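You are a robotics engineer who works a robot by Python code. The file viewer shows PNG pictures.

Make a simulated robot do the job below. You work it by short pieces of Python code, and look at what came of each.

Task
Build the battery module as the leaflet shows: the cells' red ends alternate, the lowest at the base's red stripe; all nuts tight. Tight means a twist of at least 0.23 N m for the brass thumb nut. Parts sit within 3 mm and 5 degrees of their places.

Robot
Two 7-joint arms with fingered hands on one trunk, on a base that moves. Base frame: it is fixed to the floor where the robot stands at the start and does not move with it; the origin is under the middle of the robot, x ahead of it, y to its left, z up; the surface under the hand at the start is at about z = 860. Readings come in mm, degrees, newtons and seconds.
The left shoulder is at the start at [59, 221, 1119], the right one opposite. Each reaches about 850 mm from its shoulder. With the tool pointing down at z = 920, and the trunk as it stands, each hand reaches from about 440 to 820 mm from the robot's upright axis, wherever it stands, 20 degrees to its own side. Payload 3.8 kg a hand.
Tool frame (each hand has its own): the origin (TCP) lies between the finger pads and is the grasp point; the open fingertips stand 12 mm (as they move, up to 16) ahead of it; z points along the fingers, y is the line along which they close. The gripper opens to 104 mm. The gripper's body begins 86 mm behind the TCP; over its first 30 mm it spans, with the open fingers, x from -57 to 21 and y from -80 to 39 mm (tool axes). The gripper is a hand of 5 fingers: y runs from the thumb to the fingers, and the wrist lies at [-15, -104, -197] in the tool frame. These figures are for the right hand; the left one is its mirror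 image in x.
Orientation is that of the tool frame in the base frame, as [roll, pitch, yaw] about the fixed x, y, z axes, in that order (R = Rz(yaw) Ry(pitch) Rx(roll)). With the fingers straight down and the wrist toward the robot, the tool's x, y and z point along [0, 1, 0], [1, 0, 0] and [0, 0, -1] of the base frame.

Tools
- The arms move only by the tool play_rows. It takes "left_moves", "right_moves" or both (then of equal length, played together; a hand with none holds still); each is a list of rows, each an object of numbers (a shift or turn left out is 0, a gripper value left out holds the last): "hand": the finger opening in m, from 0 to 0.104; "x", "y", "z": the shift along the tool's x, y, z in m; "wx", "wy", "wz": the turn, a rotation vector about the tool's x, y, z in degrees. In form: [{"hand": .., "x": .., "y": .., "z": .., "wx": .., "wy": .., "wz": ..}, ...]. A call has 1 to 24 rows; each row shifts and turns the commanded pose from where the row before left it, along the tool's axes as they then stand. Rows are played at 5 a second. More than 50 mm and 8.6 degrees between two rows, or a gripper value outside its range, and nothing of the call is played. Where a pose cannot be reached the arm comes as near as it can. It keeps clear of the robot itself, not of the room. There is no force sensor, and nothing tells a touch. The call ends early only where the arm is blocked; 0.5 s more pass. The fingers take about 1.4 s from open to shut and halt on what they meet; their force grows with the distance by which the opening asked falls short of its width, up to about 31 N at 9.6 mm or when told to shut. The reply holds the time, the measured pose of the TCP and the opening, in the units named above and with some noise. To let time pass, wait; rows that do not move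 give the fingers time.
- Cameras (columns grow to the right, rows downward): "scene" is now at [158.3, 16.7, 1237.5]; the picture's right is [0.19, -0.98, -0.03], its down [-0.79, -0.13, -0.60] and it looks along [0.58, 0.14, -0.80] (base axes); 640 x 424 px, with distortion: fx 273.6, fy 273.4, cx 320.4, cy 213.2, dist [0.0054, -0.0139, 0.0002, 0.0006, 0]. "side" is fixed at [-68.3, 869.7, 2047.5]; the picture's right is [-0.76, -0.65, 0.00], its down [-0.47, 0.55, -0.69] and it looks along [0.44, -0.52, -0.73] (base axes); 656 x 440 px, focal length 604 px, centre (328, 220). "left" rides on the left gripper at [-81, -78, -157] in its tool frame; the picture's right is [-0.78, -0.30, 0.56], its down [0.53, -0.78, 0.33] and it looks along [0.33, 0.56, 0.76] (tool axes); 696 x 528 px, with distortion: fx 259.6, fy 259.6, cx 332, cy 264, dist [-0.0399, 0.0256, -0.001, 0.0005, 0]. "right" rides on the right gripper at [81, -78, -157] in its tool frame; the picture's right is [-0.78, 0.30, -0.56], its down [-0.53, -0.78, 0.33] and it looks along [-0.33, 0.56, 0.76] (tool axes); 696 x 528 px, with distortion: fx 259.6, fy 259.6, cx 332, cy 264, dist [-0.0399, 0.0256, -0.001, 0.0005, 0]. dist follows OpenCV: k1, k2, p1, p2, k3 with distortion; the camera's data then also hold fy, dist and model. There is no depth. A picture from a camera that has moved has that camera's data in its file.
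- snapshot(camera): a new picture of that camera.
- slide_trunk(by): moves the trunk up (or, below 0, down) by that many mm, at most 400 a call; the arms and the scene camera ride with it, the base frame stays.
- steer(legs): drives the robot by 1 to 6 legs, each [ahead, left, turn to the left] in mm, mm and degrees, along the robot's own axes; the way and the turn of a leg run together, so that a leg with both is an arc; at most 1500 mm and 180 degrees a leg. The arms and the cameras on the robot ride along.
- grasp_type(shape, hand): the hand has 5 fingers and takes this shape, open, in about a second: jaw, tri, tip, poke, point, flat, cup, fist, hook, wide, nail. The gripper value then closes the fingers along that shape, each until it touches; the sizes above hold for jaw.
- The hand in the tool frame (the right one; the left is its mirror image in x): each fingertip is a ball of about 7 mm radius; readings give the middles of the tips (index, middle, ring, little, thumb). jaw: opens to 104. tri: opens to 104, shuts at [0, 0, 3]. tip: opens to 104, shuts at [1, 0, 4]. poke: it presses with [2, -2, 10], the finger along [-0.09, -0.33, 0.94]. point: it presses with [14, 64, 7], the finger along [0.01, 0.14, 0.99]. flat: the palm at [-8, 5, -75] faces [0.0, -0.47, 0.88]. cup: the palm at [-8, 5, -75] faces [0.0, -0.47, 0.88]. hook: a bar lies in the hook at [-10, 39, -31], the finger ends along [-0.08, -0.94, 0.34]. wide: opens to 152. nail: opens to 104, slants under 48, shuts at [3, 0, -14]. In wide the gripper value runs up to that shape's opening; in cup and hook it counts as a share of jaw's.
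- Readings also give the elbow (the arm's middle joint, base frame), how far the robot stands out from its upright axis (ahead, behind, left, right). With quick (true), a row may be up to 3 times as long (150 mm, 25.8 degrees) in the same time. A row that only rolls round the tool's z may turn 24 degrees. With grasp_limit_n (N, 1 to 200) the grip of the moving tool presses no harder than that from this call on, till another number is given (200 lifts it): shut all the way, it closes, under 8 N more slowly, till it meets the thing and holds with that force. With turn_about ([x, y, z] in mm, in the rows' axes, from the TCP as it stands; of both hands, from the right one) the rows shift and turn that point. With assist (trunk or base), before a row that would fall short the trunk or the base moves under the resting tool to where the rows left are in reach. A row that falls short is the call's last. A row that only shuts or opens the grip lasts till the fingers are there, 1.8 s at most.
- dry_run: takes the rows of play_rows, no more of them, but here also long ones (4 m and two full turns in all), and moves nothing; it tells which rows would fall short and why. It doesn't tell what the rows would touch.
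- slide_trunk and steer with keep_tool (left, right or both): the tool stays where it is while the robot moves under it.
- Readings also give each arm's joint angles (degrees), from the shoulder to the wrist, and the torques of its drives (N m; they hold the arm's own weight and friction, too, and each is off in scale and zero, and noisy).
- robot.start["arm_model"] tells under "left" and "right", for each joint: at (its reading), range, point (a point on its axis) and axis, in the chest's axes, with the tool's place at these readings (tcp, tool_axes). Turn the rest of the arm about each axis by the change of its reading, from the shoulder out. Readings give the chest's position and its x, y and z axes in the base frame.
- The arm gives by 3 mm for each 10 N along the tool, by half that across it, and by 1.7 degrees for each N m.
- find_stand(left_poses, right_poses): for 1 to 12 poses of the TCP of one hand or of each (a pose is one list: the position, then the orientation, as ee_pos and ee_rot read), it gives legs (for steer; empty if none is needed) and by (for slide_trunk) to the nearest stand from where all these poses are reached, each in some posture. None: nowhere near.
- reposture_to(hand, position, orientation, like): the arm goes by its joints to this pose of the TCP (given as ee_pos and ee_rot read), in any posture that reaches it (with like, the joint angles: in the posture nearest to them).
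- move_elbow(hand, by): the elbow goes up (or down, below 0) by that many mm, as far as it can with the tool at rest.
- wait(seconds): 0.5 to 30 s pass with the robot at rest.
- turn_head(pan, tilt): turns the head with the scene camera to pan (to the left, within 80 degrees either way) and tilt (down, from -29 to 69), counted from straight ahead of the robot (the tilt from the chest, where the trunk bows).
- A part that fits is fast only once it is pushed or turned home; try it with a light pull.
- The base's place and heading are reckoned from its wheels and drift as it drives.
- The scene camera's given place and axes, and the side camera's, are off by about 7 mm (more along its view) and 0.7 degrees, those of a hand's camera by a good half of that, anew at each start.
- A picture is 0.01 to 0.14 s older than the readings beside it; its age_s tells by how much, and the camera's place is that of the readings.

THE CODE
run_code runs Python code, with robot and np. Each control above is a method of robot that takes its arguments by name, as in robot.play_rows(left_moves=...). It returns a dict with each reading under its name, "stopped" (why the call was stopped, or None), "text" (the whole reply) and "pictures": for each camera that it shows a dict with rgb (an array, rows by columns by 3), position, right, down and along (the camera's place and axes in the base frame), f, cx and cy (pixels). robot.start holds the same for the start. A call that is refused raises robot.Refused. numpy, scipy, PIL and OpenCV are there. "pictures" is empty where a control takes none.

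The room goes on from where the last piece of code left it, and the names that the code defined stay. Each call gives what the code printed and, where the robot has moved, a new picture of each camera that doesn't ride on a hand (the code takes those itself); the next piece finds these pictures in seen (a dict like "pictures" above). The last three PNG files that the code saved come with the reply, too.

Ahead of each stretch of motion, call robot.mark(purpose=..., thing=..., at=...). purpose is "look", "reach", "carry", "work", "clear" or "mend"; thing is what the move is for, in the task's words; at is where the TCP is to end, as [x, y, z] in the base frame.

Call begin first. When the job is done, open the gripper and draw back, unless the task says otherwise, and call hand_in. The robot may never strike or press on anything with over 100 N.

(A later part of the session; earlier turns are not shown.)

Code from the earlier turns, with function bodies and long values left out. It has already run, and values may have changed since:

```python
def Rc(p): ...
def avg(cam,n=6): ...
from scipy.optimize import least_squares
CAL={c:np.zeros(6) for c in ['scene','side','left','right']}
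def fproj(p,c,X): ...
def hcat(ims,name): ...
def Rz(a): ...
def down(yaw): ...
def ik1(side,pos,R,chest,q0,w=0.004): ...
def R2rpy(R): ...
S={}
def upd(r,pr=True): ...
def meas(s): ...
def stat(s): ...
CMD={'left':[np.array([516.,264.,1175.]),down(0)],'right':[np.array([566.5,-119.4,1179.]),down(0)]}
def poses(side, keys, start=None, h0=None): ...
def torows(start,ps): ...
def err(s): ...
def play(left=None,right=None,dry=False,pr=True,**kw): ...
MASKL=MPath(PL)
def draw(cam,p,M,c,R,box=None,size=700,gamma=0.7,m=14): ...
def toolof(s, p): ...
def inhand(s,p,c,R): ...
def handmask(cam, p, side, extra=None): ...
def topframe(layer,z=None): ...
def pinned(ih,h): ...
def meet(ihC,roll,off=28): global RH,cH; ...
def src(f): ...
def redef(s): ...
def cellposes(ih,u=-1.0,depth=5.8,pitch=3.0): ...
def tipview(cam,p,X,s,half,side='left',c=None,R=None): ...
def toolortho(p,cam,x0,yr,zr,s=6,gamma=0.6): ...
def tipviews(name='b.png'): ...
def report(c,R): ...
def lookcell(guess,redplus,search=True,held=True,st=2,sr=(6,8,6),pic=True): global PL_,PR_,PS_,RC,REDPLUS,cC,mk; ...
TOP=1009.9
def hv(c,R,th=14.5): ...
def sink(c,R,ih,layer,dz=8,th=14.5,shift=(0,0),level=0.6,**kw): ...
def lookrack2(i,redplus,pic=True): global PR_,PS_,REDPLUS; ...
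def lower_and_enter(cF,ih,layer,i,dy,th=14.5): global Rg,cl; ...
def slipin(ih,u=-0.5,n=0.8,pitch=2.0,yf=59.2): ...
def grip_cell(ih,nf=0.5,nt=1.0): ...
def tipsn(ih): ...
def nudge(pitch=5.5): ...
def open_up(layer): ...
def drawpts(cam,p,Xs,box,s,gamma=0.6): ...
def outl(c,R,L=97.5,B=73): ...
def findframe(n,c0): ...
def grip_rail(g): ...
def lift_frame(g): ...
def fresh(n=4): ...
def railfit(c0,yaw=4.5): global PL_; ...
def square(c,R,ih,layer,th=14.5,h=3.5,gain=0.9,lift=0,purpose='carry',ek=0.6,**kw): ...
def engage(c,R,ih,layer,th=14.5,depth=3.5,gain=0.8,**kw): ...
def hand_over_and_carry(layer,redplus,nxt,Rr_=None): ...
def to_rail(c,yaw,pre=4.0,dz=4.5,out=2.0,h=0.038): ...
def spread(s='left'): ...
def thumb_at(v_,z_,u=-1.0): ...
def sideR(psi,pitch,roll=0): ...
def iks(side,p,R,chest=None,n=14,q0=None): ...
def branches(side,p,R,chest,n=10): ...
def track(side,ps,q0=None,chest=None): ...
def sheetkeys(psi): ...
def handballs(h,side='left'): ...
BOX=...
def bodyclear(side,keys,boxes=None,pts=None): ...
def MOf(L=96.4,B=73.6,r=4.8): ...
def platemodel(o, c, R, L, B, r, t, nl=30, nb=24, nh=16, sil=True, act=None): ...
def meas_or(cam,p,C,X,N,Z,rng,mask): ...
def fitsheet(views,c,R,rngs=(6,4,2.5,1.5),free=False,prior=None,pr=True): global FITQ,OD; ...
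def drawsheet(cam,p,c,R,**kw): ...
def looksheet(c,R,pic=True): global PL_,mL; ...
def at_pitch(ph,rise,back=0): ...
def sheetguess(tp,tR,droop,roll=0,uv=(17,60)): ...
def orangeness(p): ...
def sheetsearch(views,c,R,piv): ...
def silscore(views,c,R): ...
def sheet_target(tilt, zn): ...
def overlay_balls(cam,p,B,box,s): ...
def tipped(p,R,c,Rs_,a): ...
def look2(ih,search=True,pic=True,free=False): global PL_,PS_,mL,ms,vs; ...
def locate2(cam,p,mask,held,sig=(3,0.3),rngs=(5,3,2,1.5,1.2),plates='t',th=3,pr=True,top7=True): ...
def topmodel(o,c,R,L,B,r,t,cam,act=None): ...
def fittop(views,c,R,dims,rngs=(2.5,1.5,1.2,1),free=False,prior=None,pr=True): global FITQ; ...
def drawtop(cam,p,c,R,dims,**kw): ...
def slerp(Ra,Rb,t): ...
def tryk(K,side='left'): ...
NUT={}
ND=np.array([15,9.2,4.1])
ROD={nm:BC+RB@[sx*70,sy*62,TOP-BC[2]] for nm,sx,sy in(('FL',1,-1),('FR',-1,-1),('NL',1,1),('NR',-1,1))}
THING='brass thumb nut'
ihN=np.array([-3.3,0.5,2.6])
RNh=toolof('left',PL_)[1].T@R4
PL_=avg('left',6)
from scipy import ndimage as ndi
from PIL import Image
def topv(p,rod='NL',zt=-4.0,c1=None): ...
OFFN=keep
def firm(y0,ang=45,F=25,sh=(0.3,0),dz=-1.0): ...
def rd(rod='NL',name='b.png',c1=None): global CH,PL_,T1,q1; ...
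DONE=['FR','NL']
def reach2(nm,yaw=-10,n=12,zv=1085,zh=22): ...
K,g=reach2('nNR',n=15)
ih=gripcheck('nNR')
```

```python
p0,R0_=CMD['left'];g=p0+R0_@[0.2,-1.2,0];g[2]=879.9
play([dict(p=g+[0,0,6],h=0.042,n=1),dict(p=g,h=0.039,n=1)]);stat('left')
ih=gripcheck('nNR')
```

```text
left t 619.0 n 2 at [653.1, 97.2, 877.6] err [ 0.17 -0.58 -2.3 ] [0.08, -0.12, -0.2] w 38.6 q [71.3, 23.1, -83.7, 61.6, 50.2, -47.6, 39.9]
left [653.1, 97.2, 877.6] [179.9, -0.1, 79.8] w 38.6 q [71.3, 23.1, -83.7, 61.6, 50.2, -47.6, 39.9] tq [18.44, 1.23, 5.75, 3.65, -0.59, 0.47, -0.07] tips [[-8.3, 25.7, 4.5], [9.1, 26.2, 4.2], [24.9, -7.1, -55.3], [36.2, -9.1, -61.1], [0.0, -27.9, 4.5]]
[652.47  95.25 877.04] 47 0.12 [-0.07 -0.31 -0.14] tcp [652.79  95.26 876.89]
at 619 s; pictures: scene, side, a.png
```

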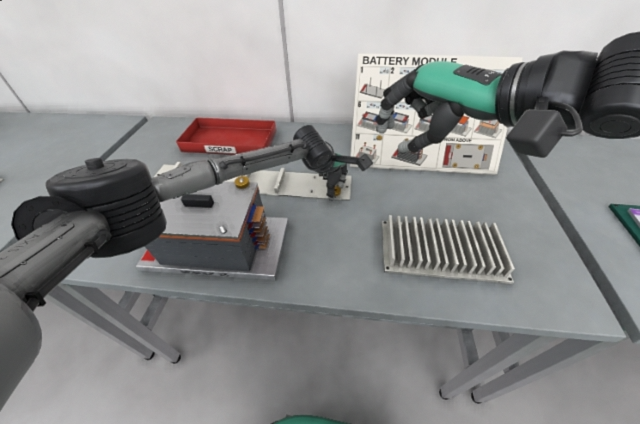

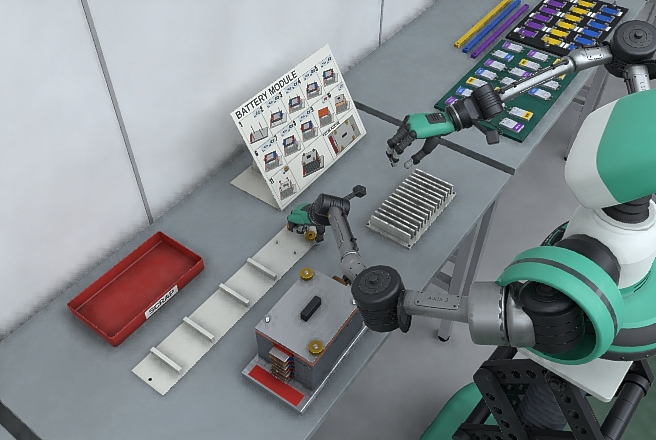

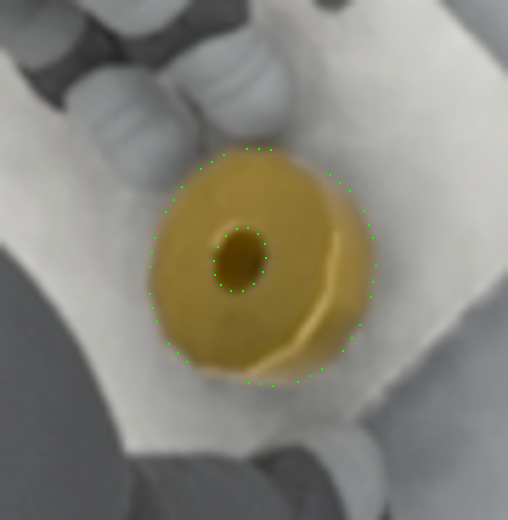

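```python
p0,R0_=CMD['left'];g=p0+R0_@[0.1,-0.8,0];g[2]=882.4
play([dict(p=g+[0,0,0.1],h=0.036,n=1),dict(p=g+[0,0,0.05],h=0.030,n=1),dict(p=g,h=0.012,n=2),dict(p=g+[0,0,0.05],h=0.0,n=1),dict(p=g,h=0.0,n=1)],grasp_limit_n=15);stat('left')
ih=gripcheck('nNR')
```

```text
left t 620.8 n 6 at [651.7, 95.7, 880.9] err [-0.46 -2.32 -1.5 ] [0.08, -0.12, -0.2] w 23.6 q [71.4, 23.6, -83.6, 62.6, 50.0, -48.1, 40.3]
left [651.7, 95.7, 880.9] [179.9, -0.1, 79.8] w 23.6 q [71.4, 23.6, -83.6, 62.6, 50.0, -48.1, 40.3] tq [17.71, 0.82, 5.43, 3.45, -0.52, 0.41, -0.05] tips [[-9.2, 19.2, 3.9], [9.5, 19.1, 3.8], [25.4, -6.0, -64.6], [35.9, -6.1, -70.1], [-0.2, -17.0, 2.2]]
[652.54  96.46 877.04] 32 0.14 [1.38 0.49 4.44] tcp [651.8   95.18 881.47]
at 621 s; pictures: scene, side, a.png
```

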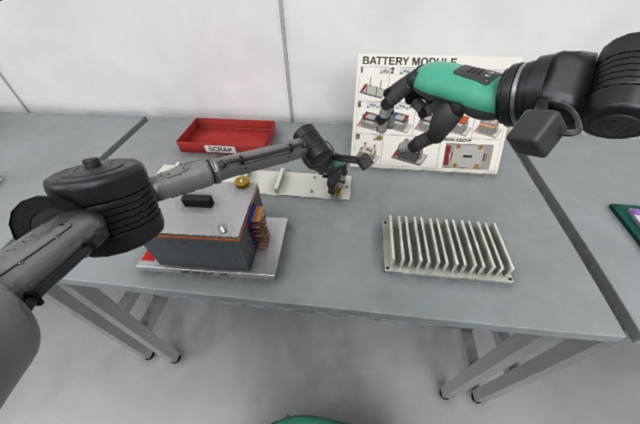

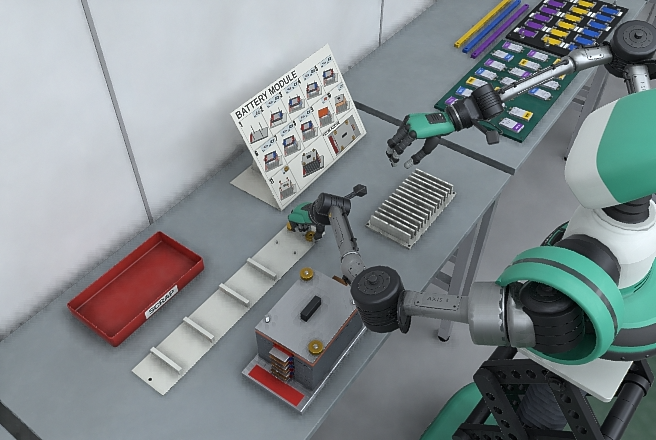

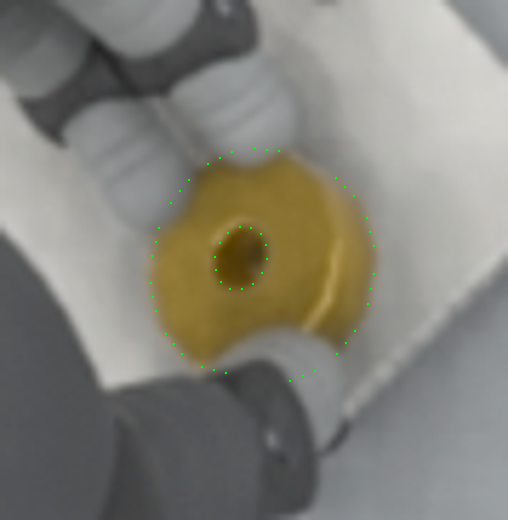

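```python
ih2=heldcheck(ih)
tp,tR=toolof('left',PL_)
c2,R2,d,n,q=fitnut([('left',PL_,tipmask('left',PL_),1)],tp+tR@ih2[0],tR@ih2[1],ND,free=(0,1,2,3,4,5),ph=False);print(c2,R2rpy(R2),inhand('left',PL_,c2,R2)[0],tp)
```

```text
33 0.12 [1.58 0.68 4.89] w 23.6
[652.57  96.46 877.02] [-0.24  1.07 -0.03] [1.39 0.52 4.46] [651.8   95.18 881.47]
at 621 s; pictures: a.png
```

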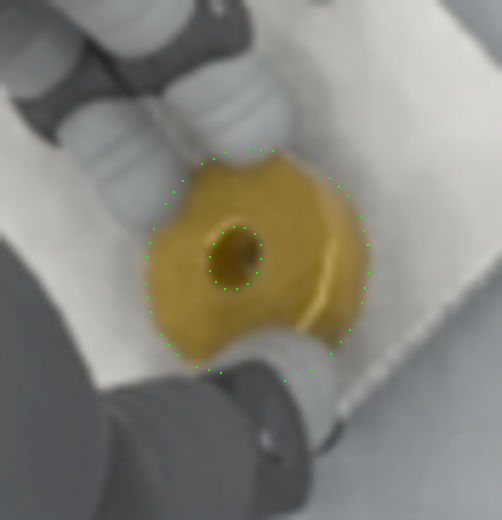

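```python
p0,R0_=CMD['left'];g=p0+R0_@[1.2,0,0];g[2]=881.2
play([dict(p=p0+[0,0,-0.1],h=0.033,n=1),dict(p=g+[0,0,0.1],h=0.033,n=1),dict(p=g+[0,0,0.05],h=0.030,n=1),dict(p=g,h=0.012,n=2),dict(p=g+[0,0,0.05],h=0.0,n=1),dict(p=g,h=0.0,n=1)],grasp_limit_n=15);stat('left')
ih=gripcheck('nNR');ih2=heldcheck(ih)
```

```text
left t 623.9 n 7 at [650.5, 97.8, 879.5] err [-1.86 -1.4  -1.7 ] [0.08, -0.12, -0.2] w 23.9 q [71.2, 23.6, -83.6, 62.5, 49.9, -47.9, 40.2]
left [650.5, 97.8, 879.5] [179.9, -0.1, 79.8] w 23.9 q [71.2, 23.6, -83.6, 62.5, 49.9, -47.9, 40.2] tq [18.95, 0.99, 5.97, 3.7, -0.61, 0.53, -0.06] tips [[-9.1, 19.6, 3.8], [9.3, 18.0, 3.0], [24.9, -5.7, -63.7], [37.5, -7.0, -68.3], [-0.4, -15.8, 2.2]]
[653.15  97.02 877.04] 30 0.18 [-0.21  0.8   1.5 ] tcp [652.4   97.37 878.54]
33 0.16 [-0.56  0.5   0.83] w 23.9
at 624 s; pictures: scene, side, a.png
```

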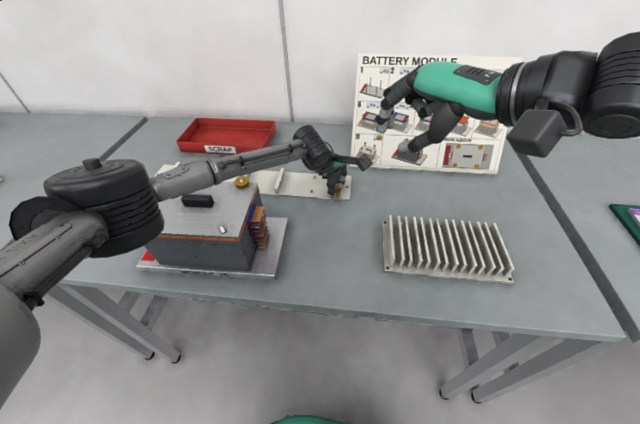

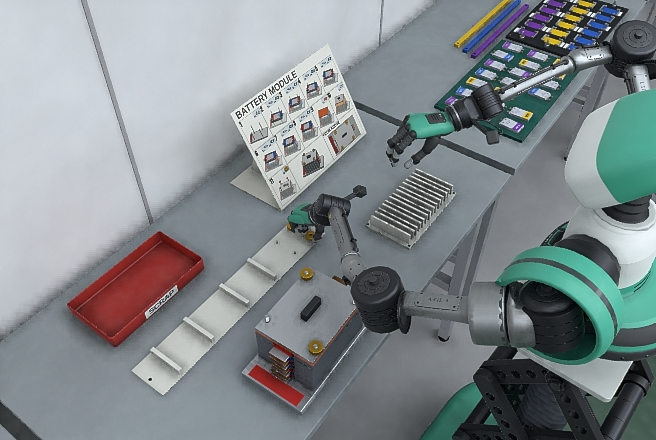

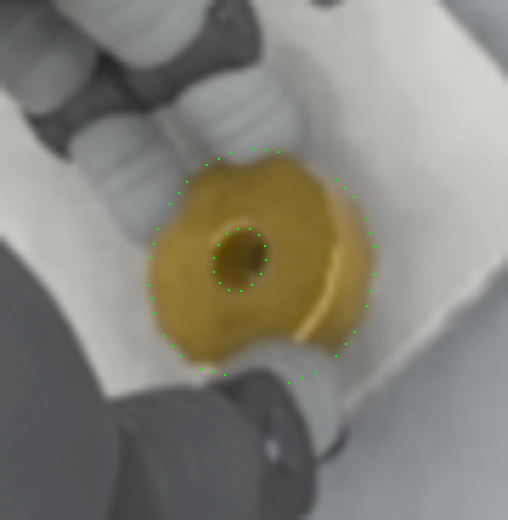

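```python
p0=CMD['left'][0].copy()
robot.mark(purpose='carry',thing=THING,at=[491,411,1028])
play([dict(p=p0+[0,0,z],n=1) for z in (6,14,26)]);stat('left')
ih2=heldcheck(ih)
tp,tR=toolof('left',PL_)
c2,R2,d,n,q=fitnut([('left',PL_,tipmask('left',PL_),1)],tp+tR@ih2[0],tR@ih2[1],ND,free=(0,1,2,3,4,5),ph=False);print(c2,R2rpy(R2),inhand('left',PL_,c2,R2)[0],tp)
```

```text
left t 624.9 n 3 at [651.5, 98.2, 903.5] err [-0.86 -1.   -3.7 ] [0.08, -0.12, -0.2] w 23.3 q [72.9, 25.2, -82.4, 65.6, 50.8, -50.9, 40.0]
left [651.5, 98.2, 903.5] [179.9, -0.1, 79.8] w 23.3 q [72.9, 25.2, -82.4, 65.6, 50.8, -50.9, 40.0] tq [19.05, 0.84, 6.34, 3.5, -0.53, 0.54, -0.1] tips [[-9.1, 19.6, 3.8], [8.6, 18.5, 3.4], [25.3, -5.2, -64.6], [37.0, -6.2, -69.7], [-0.4, -15.8, 2.2]]
32 0.14 [0.26 1.31 2.38] w 23.3
[654.06  96.75 900.94] [ 1.26  2.36 -0.45] [0.41 1.54 2.71] [652.46  96.62 903.65]
at 625 s; pictures: scene, side, a.png
```

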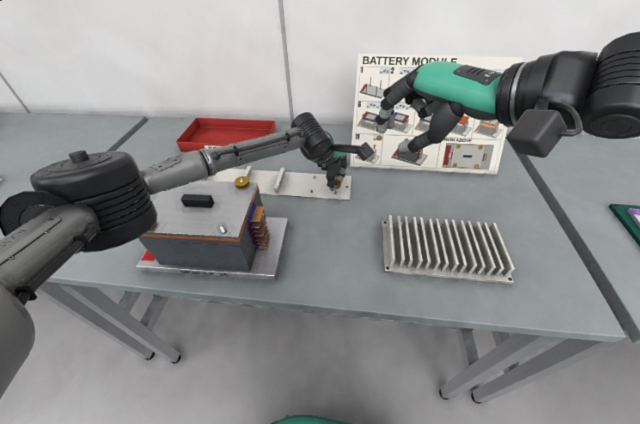

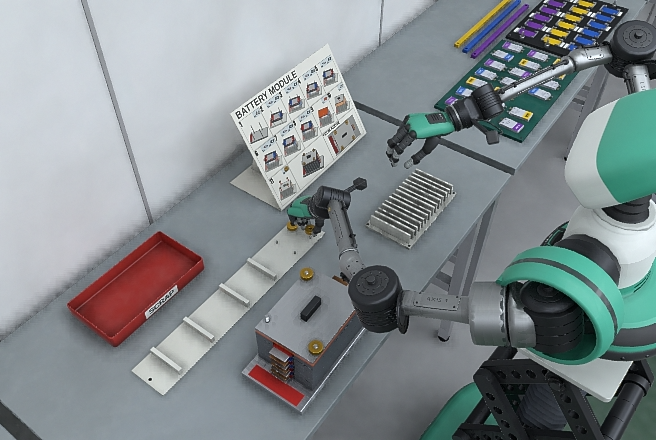

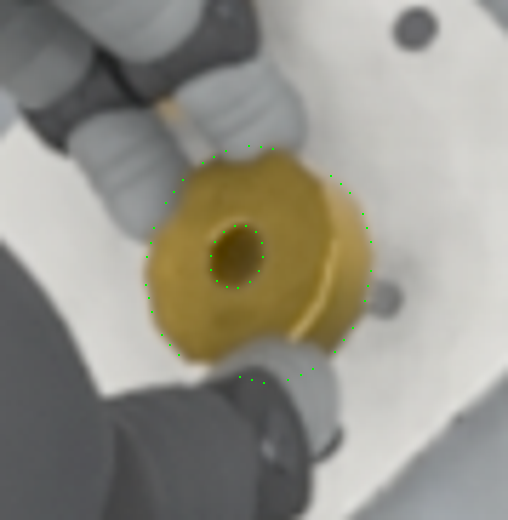

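```python
ihN=np.array([0.0,1.2,2.4]);RNh=ih2[1]
K,pH=carry2('FL',50,off=[0,1.0],n=15,zv=1075);print(pH,maxstep(K),tryk(K));bodyclear('left',K)
nutpts=np.array([[15*np.cos(a),15*np.sin(a),16] for a in np.arange(0,6.28,0.5)]);bodyclear('left',K,pts=nutpts)
K2=K+turnk('FL',50,-130,TOP+2,TOP-3);print(tryk(K2))
```

```text
[ 490.59  411.32 1029.3 ] (np.float64(36.5), np.float64(4.0)) (18, 'every row is in reach')
left {'module': (25.4, 17), 'tabs': (50.1, 17), 'base': (139.4, 17), 'plate': (97.4, 0), 'handle': (52.3, 17), 'table': (55.5, 0), 'sheet': (157.0, 17), 'pad': (172.5, 17), 'nutFR': (41.7, 12), 'nutNL': (98.1, 17), 'rods': (8.5, 17)}
left {'module': (20.6, 17), 'tabs': (41.8, 17), 'base': (134.6, 17), 'plate': (95.0, 0), 'handle': (52.7, 16), 'table': (50.7, 0), 'sheet': (152.3, 17), 'pad': (168.2, 17), 'nutFR': (34.2, 12), 'nutNL': (94.9, 17), 'rods': (9.5, 17)}
(26, 'every row is in reach')
at 625 s; pictures: scene, side
```

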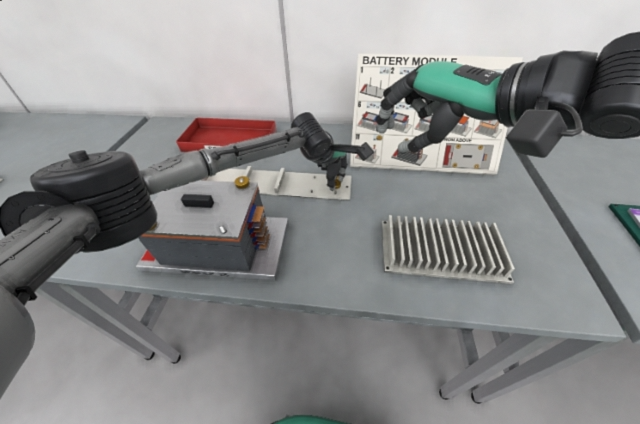

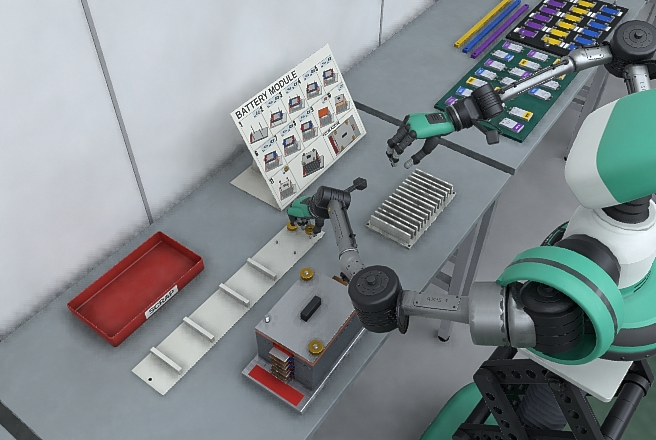

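```python
K[-1]['p']=K[-1]['p']+[0,0,2];K[-2]['p']=K[-2]['p']+[0,0,2]
robot.mark(purpose='carry',thing=THING,at=[490.6,411.3,1015])
play(K);stat('left')
c1,R1=checkn('FL',free=(0,1,5),others=DONE,nms=('FL','NR'))
Image.fromarray(PL_['rgb']).save('b.png')
```

```text
left t 629.2 n 18 at [489.2, 408.9, 1030.4] err [-1.39 -2.42 -0.9 ] [-0.27, -0.17, -0.0] w 0.0 q [73.4, 75.6, -71.9, 110.1, 48.6, -86.9, 84.5]
left [489.2, 408.9, 1030.4] [-179.9, 0.3, 140.0] w 0.0 q [73.4, 75.6, -71.9, 110.1, 48.6, -86.9, 84.5] tq [11.56, 3.6, 7.21, 1.99, -1.03, -0.04, -0.04] tips [[-7.6, 3.9, 3.5], [9.2, 4.1, 3.4], [25.3, -5.2, -64.6], [37.0, -6.2, -69.7], [0.1, -1.4, 1.7]]
loc left 43 0.12 [-1.81  0.51  0.61  0.29  0.03  0.32]
nut-rod [-3.57 -1.45 18.6 ] ray [ 0.09 -0.72] rpy [-0.1 -0.  83.9] 10 0.49 in hand [ 1.71 -1.68  2.39] tcp-rod [-1.18 -1.28 20.99]
at 629 s; pictures: scene, side, a.png, b.png
```

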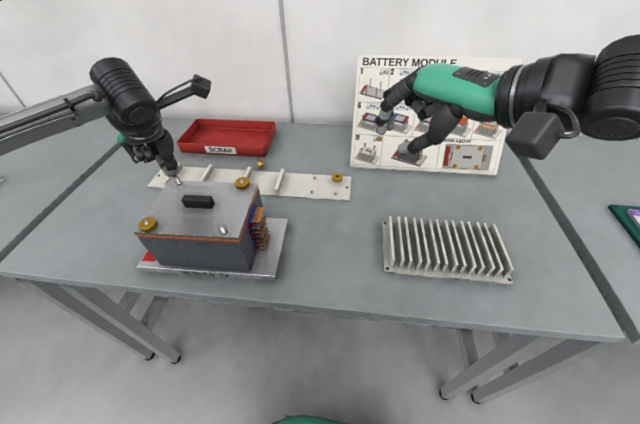

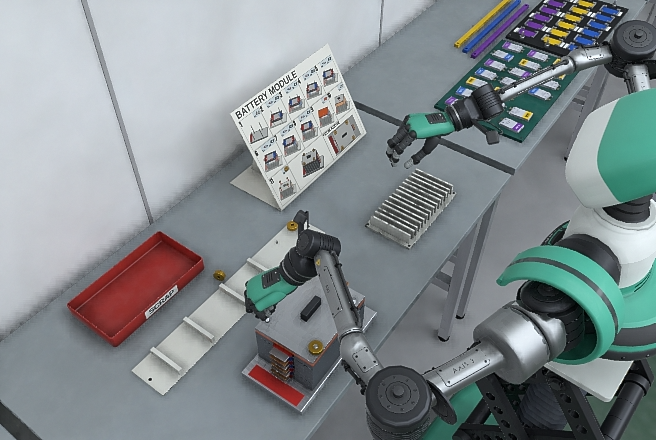

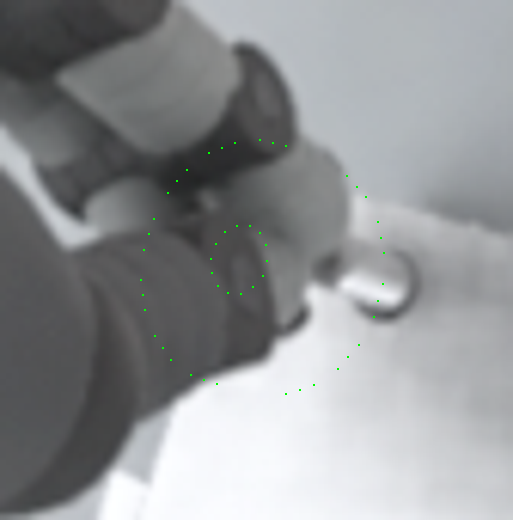

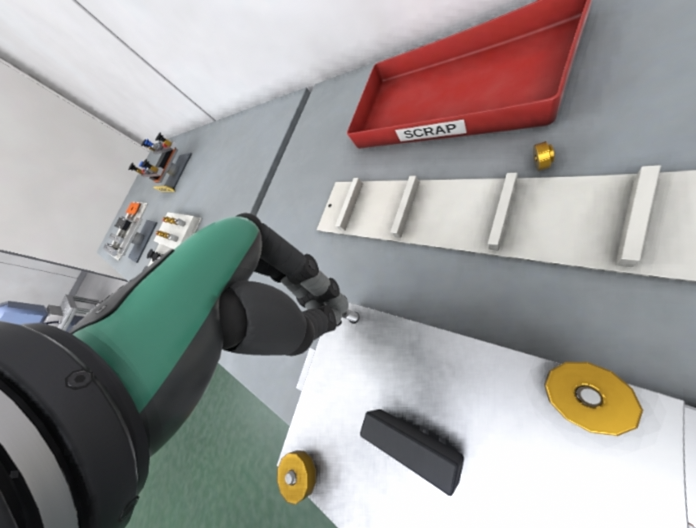

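```python
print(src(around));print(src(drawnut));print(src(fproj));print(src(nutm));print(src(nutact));print(ND)
PLd=avg('left',8);PSd=avg('scene',8);PDd=avg('side',8);PRd=avg('right',8)
def crop(p,u,v,h=22,s=500): return Image.fromarray(p['rgb']).crop((u-h,v-h,u+h,v+h)).resize((s,s),Image.LANCZOS)
hcat([crop(PLd,545,155,26),crop(PSd,260,164,14),crop(PDd,219,275,14)],'a.png')
Image.fromarray(PRd['rgb']).save('b.png')
```

```text
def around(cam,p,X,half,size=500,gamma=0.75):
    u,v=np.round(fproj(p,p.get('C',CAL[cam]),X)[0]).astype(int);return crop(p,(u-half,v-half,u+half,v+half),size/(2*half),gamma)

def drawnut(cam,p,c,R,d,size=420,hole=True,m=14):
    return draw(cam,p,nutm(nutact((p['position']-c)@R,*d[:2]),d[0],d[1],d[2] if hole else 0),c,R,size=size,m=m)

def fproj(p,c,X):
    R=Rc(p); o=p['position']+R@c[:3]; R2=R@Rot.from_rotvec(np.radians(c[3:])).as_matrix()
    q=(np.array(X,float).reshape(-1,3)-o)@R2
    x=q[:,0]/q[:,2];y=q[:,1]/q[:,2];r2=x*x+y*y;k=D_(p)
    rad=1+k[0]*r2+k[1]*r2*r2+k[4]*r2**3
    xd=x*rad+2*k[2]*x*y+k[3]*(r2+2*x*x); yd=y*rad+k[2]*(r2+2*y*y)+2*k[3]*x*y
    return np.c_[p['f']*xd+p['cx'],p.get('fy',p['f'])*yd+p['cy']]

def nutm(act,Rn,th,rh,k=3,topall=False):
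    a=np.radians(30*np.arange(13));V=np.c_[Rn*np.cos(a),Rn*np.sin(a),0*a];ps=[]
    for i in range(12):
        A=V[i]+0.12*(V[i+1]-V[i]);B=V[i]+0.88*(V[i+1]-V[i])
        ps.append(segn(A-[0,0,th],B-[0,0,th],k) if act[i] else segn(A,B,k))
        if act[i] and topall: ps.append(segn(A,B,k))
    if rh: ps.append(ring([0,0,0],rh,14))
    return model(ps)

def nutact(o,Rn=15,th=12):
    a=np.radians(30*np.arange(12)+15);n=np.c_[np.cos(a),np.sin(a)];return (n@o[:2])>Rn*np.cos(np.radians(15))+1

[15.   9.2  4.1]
at 629 s; pictures: a.png, b.png
```

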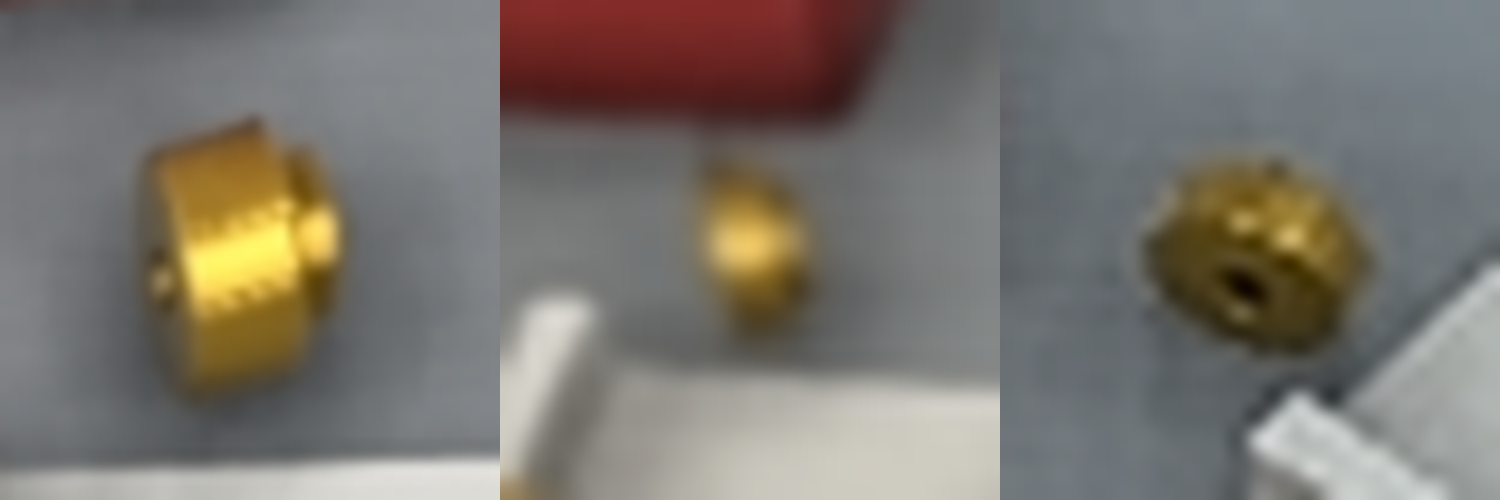

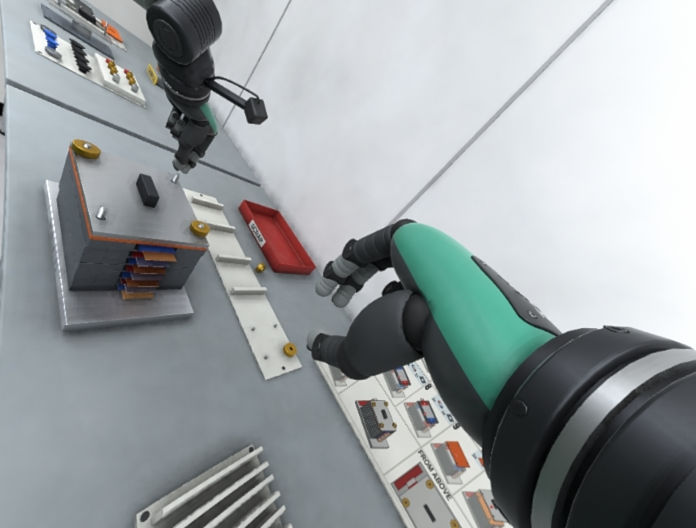

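```python
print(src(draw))
def crop(p,box,s=3,gamma=1.0):
    im=Image.fromarray((255*(p['rgb']/255.)**gamma).astype(np.uint8)).crop(tuple(int(b) for b in box));return im.resize((int(im.width*s),int(im.height*s)),Image.LANCZOS)
def blobc(p,u,v,h):
    im=p['rgb'][v-h:v+h,u-h:u+h].astype(float);s=(im[...,1]-im[...,2])/(im[...,1]+im[...,2]+1);m=s>0.2;lab,n=ndi.label(m);k=1+np.argmax([(lab==i).sum() for i in range(1,n+1)]);yy,xx=np.nonzero(lab==k);return np.array([u-h+xx.mean(),v-h+yy.mean()]),len(xx)
obs=[('left',PLd,545,155,22),('scene',PSd,260,164,9),('side',PDd,219,275,10),('right',PRd,260,268,9)]
U=[(c,p,blobc(p,u,v,h)) for c,p,u,v,h in obs];print([(c,b) for c,p,b in U])
f=lambda X:np.concatenate([(fproj(p,CAL[c],X)[0]-b[0]) for c,p,b in U])
sol=least_squares(f,[740,330,873]);print(sol.x,f(sol.x).round(1));XN=sol.x
```

```text
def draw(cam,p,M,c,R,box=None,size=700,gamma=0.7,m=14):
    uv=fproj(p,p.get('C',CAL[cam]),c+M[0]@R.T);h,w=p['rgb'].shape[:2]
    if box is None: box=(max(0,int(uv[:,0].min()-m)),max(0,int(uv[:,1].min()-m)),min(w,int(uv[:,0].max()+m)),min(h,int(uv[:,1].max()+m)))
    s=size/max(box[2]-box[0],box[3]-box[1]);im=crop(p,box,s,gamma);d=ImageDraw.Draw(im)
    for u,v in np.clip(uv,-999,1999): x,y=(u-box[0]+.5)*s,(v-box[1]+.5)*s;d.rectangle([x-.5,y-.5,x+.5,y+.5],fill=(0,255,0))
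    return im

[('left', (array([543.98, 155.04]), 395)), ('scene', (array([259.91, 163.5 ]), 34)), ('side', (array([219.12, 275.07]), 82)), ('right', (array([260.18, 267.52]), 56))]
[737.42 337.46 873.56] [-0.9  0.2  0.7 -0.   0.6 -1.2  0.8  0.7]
at 629 s; pictures: none, as the robot has not moved
```

```python
def bp(cam,p,u,v,z):
    s=least_squares(lambda x:fproj(p,p.get('C',CAL[cam]),[x[0],x[1],z])[0]-[u,v],[700,330]);return s.x.round(1)
best=[]
for az in (80,95,110):
    zt=np.array([np.cos(np.radians(az)),np.sin(np.radians(az)),0]);R=np.c_[np.cross([0,0,1.],zt),[0,0,1.],zt]@Rz(15)
    V=[('left',PLd,None,1),('side',PDd,None,1),('scene',PSd,None,1),('right',PRd,None,1)]
    V=[(c,p,np.zeros(p['rgb'].shape[:2],bool) if False else tipmask(c,p),w) for c,p,m,w in V]
    c1,R1,d,k,q=fitnut(V,np.r_[XN[:2],873.0]+zt*5.5,R,ND,free=(0,1,5),ph=False,hole=False);print(c1.round(1),np.degrees(np.arctan2(R1[1,2],R1[0,2])).round(1),k,round(q,2));best.append((c1,R1))
c1,R1=best[1]
hcat([drawnut(c,p,c1,R1,ND,size=380,m=8) for c,p,m,w in V],'a.png')
im=crop(PLd,(440,60,696,300),4);im.save('b.png')
for nm,u,v,z in [('board far edge',500,178,864.3),('board far edge',600,175,864.3),('rib3 far top',511,173,875),('rib4 far top',650,166,875),('tray near rim corner',557,95,890),('tray near bottom',550,124,858.5),('tray near bottom',470,135,858.5)]: print(nm,bp('left',PLd,u,v,z))
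```

```text
[738.4 344.4 873. ] 72.3 126 0.46
[736.5 342.2 873. ] 95.6 112 0.43
[734.3 343.5 873. ] 116.0 143 0.49
board far edge [713.1 373. ]
board far edge [719.5 287.3]
rib3 far top [713.1 361.2]
rib4 far top [721.  259.7]
tray near rim corner [801.4 343.4]
tray near bottom [792.2 344.3]
tray near bottom [784.3 431.4]
at 629 s; pictures: a.png, b.png
```

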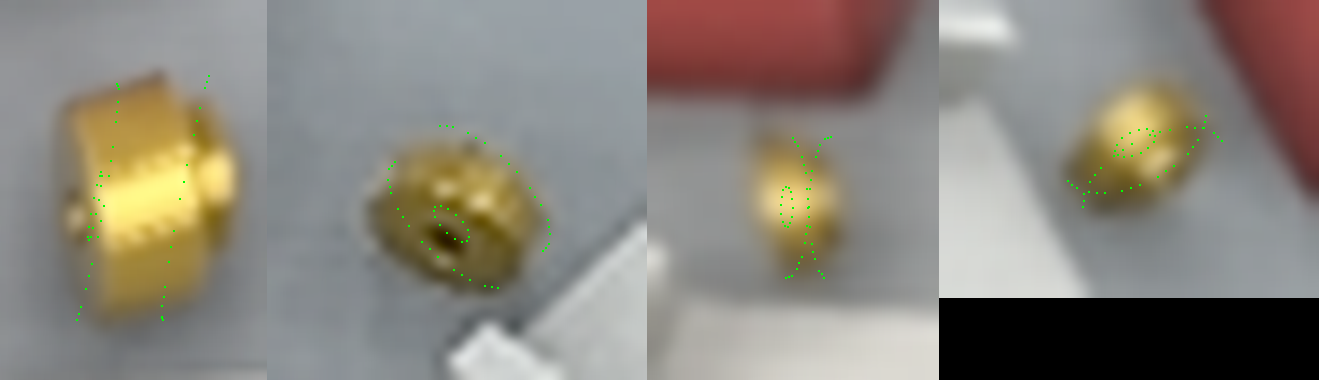

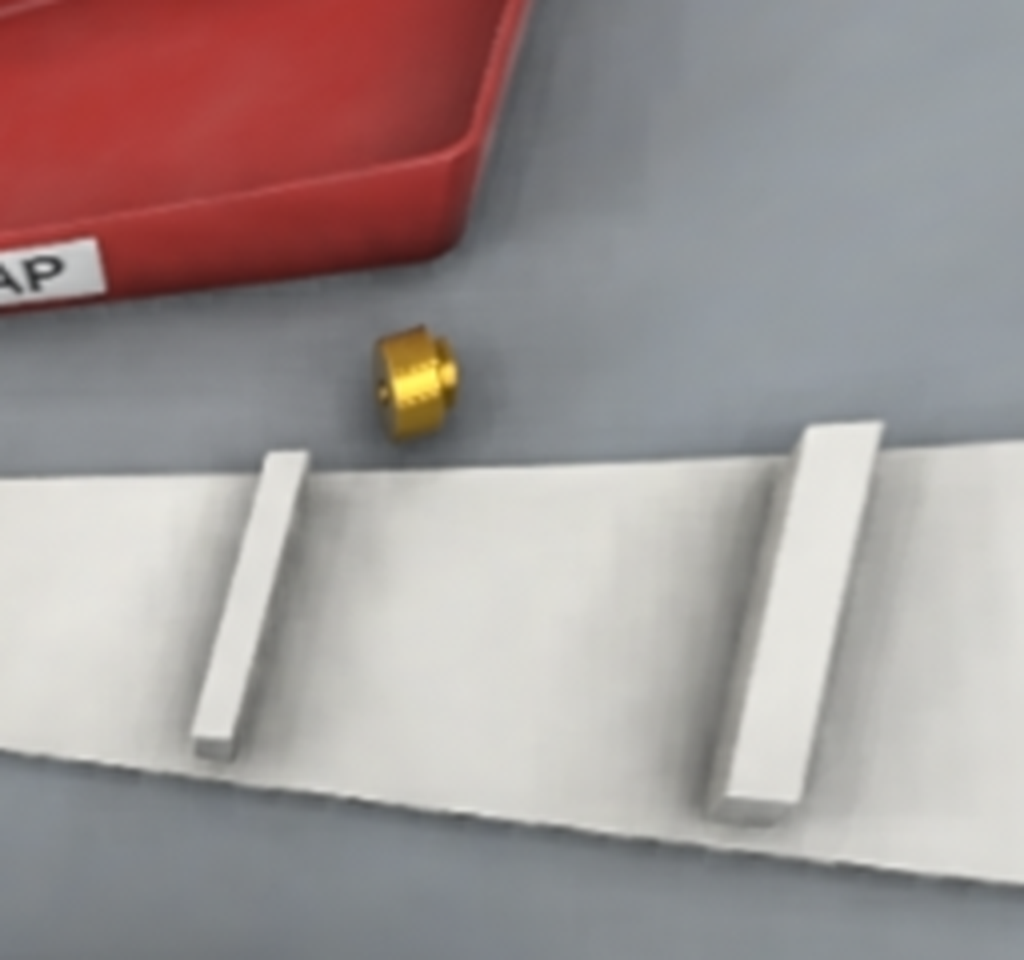

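```python
cv=lambda x,y:(519+x/9.615-0.5,129+y/9.615-0.5)
for a,b,z in [((185,240),(290,210),884),((195,305),(300,275),880),((150,160),(258,120),884),((190,395),(295,362),867)]:
    A=bp('left',PLd,*cv(*a),z);B=bp('left',PLd,*cv(*b),z);print(A,B,np.linalg.norm(A-B).round(1),np.degrees(np.arctan2(*(A-B)[::-1])).round(1))
def nutpts3(c,az,th=9.5,hr=9.5,hh=3.5):
    zt=np.array([np.cos(np.radians(az)),np.sin(np.radians(az)),0]);R=np.c_[np.cross([0,0,1.],zt),[0,0,1.],zt]@Rz(15);P=[]
    a=np.radians(30*np.arange(13));V=np.c_[15*np.cos(a),15*np.sin(a),0*a]
    for i in range(12):
        for t in (0,.33,.67):
            for z in (0,-th): P.append(V[i]+t*(V[i+1]-V[i])+[0,0,z])
    for b in np.arange(0,6.28,0.3): P.append([hr*np.cos(b),hr*np.sin(b),-th-hh]);P.append([4*np.cos(b),4*np.sin(b),0])
    return np.array(P),R,c+zt*th/2
ims=[]
for az in (103,):
    P,R,c=nutpts3(np.array([736.5,339.3,873.0]),az)
    ims+=[draw(cam,p,(P,),c,R,size=380,m=8) for cam,p in (('left',PLd),('side',PDd),('scene',PSd),('right',PRd))]
hcat(ims,'a.png')
```

```text
[731.9 341.3] [735.4 332.8] 9.2 112.4
[726.3 338.7] [730.  330.3] 9.2 113.8
[742.8 347.4] [747.5 338.8] 9.8 118.7
[723.7 337.9] [728.2 329.3] 9.7 117.6
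at 629 s; pictures: a.png
```

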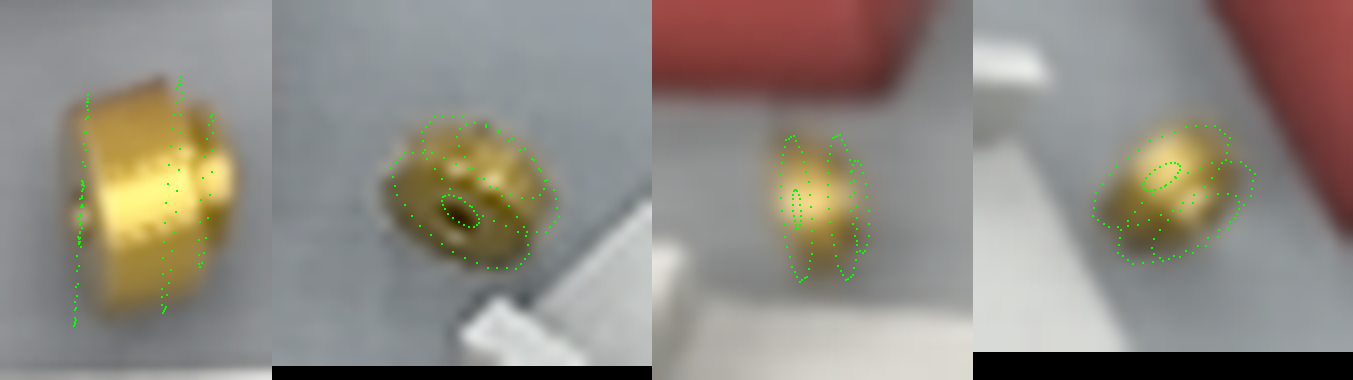

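```python
for k in S:
    if not k.startswith(('left','right','pictures','text')): print(k,S[k])
print(S['left_elbow'],S['right_ee_pos'])
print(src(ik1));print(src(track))
for yaw in (-5,10,25):
    K=[dict(p=[620,380,1050],R=down(30),n=2),dict(p=[735,345,930],R=down(yaw),n=2),dict(p=[748,315,872],n=1)]
    r=robot.dry_run(left_moves=torows(CMD['left'],poses('left',K)));print(yaw,r['text'][:700])
```

```text
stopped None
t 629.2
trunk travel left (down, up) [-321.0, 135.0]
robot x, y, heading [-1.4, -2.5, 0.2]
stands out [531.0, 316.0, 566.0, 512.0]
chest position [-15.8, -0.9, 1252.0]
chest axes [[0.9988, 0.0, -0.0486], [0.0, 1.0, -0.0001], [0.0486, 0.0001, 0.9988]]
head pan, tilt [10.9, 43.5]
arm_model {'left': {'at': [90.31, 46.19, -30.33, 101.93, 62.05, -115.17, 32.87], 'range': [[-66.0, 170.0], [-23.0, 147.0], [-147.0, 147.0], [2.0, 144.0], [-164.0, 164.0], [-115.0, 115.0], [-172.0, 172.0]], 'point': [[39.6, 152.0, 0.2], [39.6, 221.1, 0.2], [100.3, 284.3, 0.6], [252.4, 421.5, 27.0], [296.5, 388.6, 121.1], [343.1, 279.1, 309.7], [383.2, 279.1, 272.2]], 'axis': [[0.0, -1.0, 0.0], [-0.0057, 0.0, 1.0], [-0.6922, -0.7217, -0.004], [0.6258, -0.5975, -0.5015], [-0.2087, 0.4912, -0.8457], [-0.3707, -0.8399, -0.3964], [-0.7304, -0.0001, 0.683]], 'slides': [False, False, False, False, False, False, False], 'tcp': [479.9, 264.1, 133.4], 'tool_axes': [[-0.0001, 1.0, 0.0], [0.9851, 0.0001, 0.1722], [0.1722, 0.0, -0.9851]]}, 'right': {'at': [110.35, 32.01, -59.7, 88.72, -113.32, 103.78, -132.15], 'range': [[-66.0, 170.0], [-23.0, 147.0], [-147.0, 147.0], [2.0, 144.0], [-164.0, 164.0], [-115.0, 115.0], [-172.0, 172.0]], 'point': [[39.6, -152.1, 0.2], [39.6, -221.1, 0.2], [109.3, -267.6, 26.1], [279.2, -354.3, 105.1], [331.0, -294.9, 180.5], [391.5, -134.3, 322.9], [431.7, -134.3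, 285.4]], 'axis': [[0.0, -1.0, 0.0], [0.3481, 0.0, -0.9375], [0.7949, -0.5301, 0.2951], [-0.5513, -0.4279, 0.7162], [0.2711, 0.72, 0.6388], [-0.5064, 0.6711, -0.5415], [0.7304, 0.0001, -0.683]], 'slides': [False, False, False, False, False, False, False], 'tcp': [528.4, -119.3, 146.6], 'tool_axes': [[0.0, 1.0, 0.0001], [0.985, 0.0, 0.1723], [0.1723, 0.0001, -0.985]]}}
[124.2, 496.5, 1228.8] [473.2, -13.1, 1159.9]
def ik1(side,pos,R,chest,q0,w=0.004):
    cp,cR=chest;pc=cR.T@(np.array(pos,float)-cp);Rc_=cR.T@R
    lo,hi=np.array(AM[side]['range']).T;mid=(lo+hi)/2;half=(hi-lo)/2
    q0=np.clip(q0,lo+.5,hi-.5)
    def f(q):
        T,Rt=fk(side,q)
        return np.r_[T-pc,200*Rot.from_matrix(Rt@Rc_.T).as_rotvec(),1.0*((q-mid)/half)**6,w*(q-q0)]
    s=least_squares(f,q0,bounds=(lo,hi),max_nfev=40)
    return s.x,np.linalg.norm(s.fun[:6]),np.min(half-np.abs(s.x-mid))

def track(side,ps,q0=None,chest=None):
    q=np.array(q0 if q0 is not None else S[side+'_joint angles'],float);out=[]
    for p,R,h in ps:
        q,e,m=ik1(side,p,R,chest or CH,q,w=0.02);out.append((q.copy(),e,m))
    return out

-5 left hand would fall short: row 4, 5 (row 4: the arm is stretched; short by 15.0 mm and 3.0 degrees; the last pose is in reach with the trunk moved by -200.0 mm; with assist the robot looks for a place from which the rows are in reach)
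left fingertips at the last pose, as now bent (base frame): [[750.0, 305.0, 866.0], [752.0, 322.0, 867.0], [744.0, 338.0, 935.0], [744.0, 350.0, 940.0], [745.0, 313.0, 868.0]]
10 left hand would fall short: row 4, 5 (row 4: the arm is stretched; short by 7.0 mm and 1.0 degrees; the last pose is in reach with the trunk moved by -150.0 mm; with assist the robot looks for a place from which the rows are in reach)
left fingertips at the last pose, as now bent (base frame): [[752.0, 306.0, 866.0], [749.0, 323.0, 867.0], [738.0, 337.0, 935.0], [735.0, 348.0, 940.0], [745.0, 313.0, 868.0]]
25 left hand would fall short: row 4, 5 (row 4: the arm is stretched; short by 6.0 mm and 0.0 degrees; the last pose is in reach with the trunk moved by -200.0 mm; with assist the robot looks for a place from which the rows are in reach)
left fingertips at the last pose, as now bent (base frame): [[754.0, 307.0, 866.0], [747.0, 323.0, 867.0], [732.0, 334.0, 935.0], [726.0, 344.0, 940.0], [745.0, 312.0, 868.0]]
at 629 s; pictures: scene, side
```

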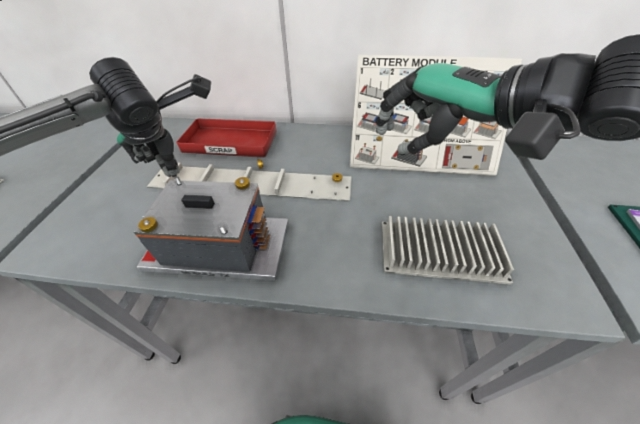

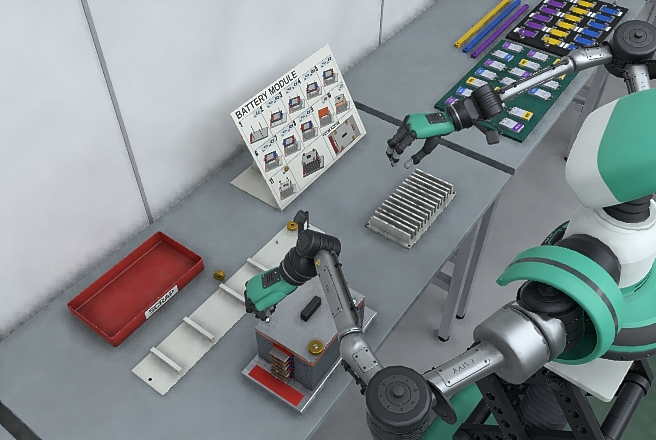

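```python
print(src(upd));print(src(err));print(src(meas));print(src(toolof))
e0={s:err(s) for s in ('left','right')};b0=np.array(S['robot x, y, heading']);print(e0,b0)
robot.mark(purpose='mend',thing=THING,at=[549,409,1030])
r=robot.steer(legs=[[60,0,0]]);upd(r,False);print(r['stopped'],S['robot x, y, heading'],S['left_ee_pos'],S['right_ee_pos'],S['chest position'],S['stands out'])
```

```text
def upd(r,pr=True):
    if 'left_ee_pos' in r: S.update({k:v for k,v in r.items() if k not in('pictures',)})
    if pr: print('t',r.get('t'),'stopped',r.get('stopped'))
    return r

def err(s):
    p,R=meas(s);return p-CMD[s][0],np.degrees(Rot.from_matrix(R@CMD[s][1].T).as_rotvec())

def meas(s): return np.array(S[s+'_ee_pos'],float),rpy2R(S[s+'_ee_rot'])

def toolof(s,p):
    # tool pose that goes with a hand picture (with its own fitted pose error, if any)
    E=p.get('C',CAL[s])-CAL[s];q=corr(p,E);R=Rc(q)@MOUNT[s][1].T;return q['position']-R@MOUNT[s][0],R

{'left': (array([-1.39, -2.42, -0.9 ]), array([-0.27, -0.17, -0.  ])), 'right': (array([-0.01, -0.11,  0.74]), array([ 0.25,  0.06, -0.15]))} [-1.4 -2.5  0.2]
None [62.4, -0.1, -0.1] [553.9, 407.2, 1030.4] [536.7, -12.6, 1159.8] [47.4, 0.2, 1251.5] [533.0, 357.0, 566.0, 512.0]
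at 631 s; pictures: scene, side
```

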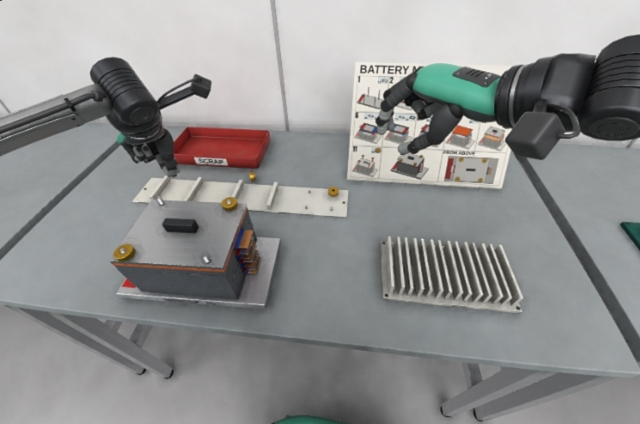

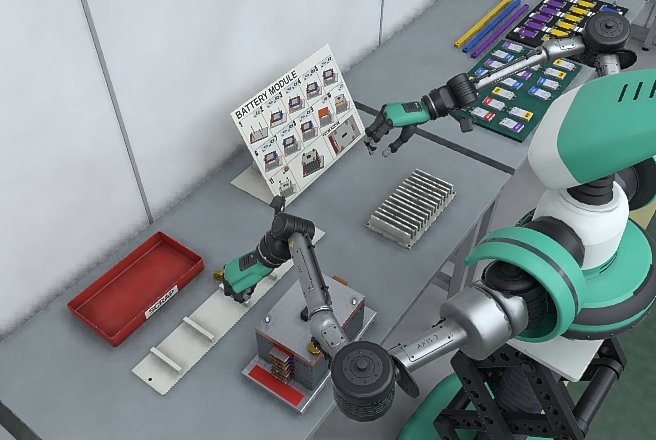

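```python
for s in ('left','right'): CMD[s]=list(meas(s))
print(S['left_ee_rot'])
for cam in ('scene','left','right'):
    p=avg(cam,6);m=ballmask(cam,p,handmask(cam,p,'left',MASKL) if cam=='left' else handmask(cam,p,'left'),[(ROD[o]-[0,0,8],19) for o in DONE])
    x=locate4(cam,p,m,sig=(2.5,0.15),rngs=(4,3,2,1.5,1.2),nms=['FL','NR']);print(cam,'world shift of camera',(Rc(p)@x[:3]).round(2),(Rc(p)@x[3:6]).round(2))
zt=np.array([np.cos(np.radians(115)),np.sin(np.radians(115)),0]);NC=np.array([736.5,339.3,873.0])
Rn_=down(10);tipI=np.array([-7.6,3.9,3.5]);ball=NC+zt*(4.75+7+8);ball[2]=884;gS=ball-Rn_@tipI;print(gS)
K=[dict(p=gS+[-3,3,32],via=[690,385,1030],R=Rn_,n=7)];print(maxstep(K),tryk(K+[dict(p=gS,n=1),dict(p=gS-zt*20,n=1)]));bodyclear('left',K)
```

```text
[-179.9, 0.1, 139.9]
loc scene 162 0.18 [-1.5   0.63  0.03 -0.07  0.01  0.03]
scene world shift of camera [-0.71  1.39 -0.44] [-0.    0.07 -0.03]
loc left 68 0.21 [-1.86  0.68 -0.17  0.05  0.04  0.15]
left world shift of camera [-1.38  1.07  0.94] [-0.    0.05 -0.15]
loc right 101 0.45 [-2.3  -1.51  2.32 -0.04 -0.1   0.1 ]
right world shift of camera [ 0.19  3.35 -1.32] [ 0.04  0.14 -0.  ]
[722.99 364.01 887.5 ]
(np.float64(37.3), np.float64(5.7)) (9, 'every row is in reach')
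left {'module': (79.4, 0), 'tabs': (128.9, 0), 'base': (156.4, 0), 'plate': (19.8, 6), 'handle': (129.3, 0), 'table': (49.8, 6), 'sheet': (59.6, 6), 'pad': (39.6, 6), 'nutFR': (114.9, 0), 'nutNL': (186.2, 0), 'rods': (83.2, 0)}
at 631 s; pictures: scene, side
```

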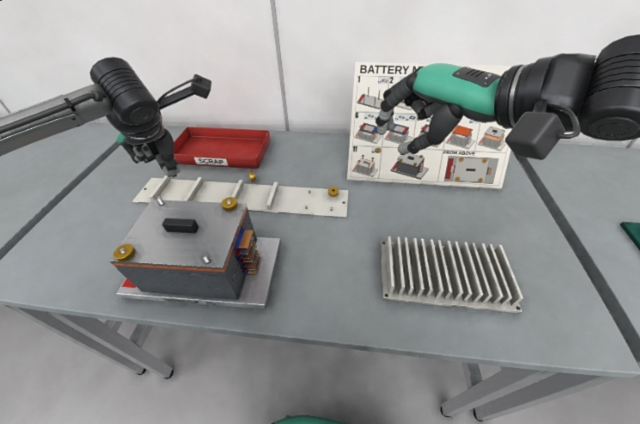

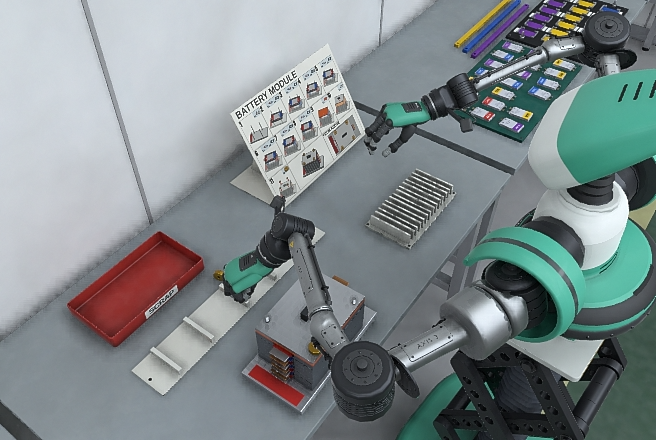

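```python
robot.mark(purpose='mend',thing=THING,at=gS.round(1).tolist())
play(K);stat('left');print(S['left_elbow'])
PLd=avg('left',6);Image.fromarray(PLd['rgb']).save('b.png')
P,R,c=nutpts3(NC,115);draw('left',PLd,(P,),c,R,size=700,m=50).save('a.png')
```

```text
left t 632.6 n 7 at [718.0, 367.0, 920.4] err [-1.99 -0.01  0.9 ] [-0.02, 0.1, 0.1] w 0.0 q [70.0, 47.3, -74.2, 62.8, 57.6, -49.2, 33.0]
left [718.0, 367.0, 920.4] [-179.9, 0.0, 100.1] w 0.0 q [70.0, 47.3, -74.2, 62.8, 57.6, -49.2, 33.0] tq [16.63, 3.79, 6.09, 3.3, -0.61, 0.62, -0.01] tips [[-7.6, 3.9, 3.5], [9.2, 4.1, 3.4], [24.6, -4.2, -65.7], [37.0, -6.2, -69.7], [0.1, -1.4, 1.7]]
[292.1, 416.9, 1172.4]
at 633 s; pictures: scene, side, b.png, a.png
```

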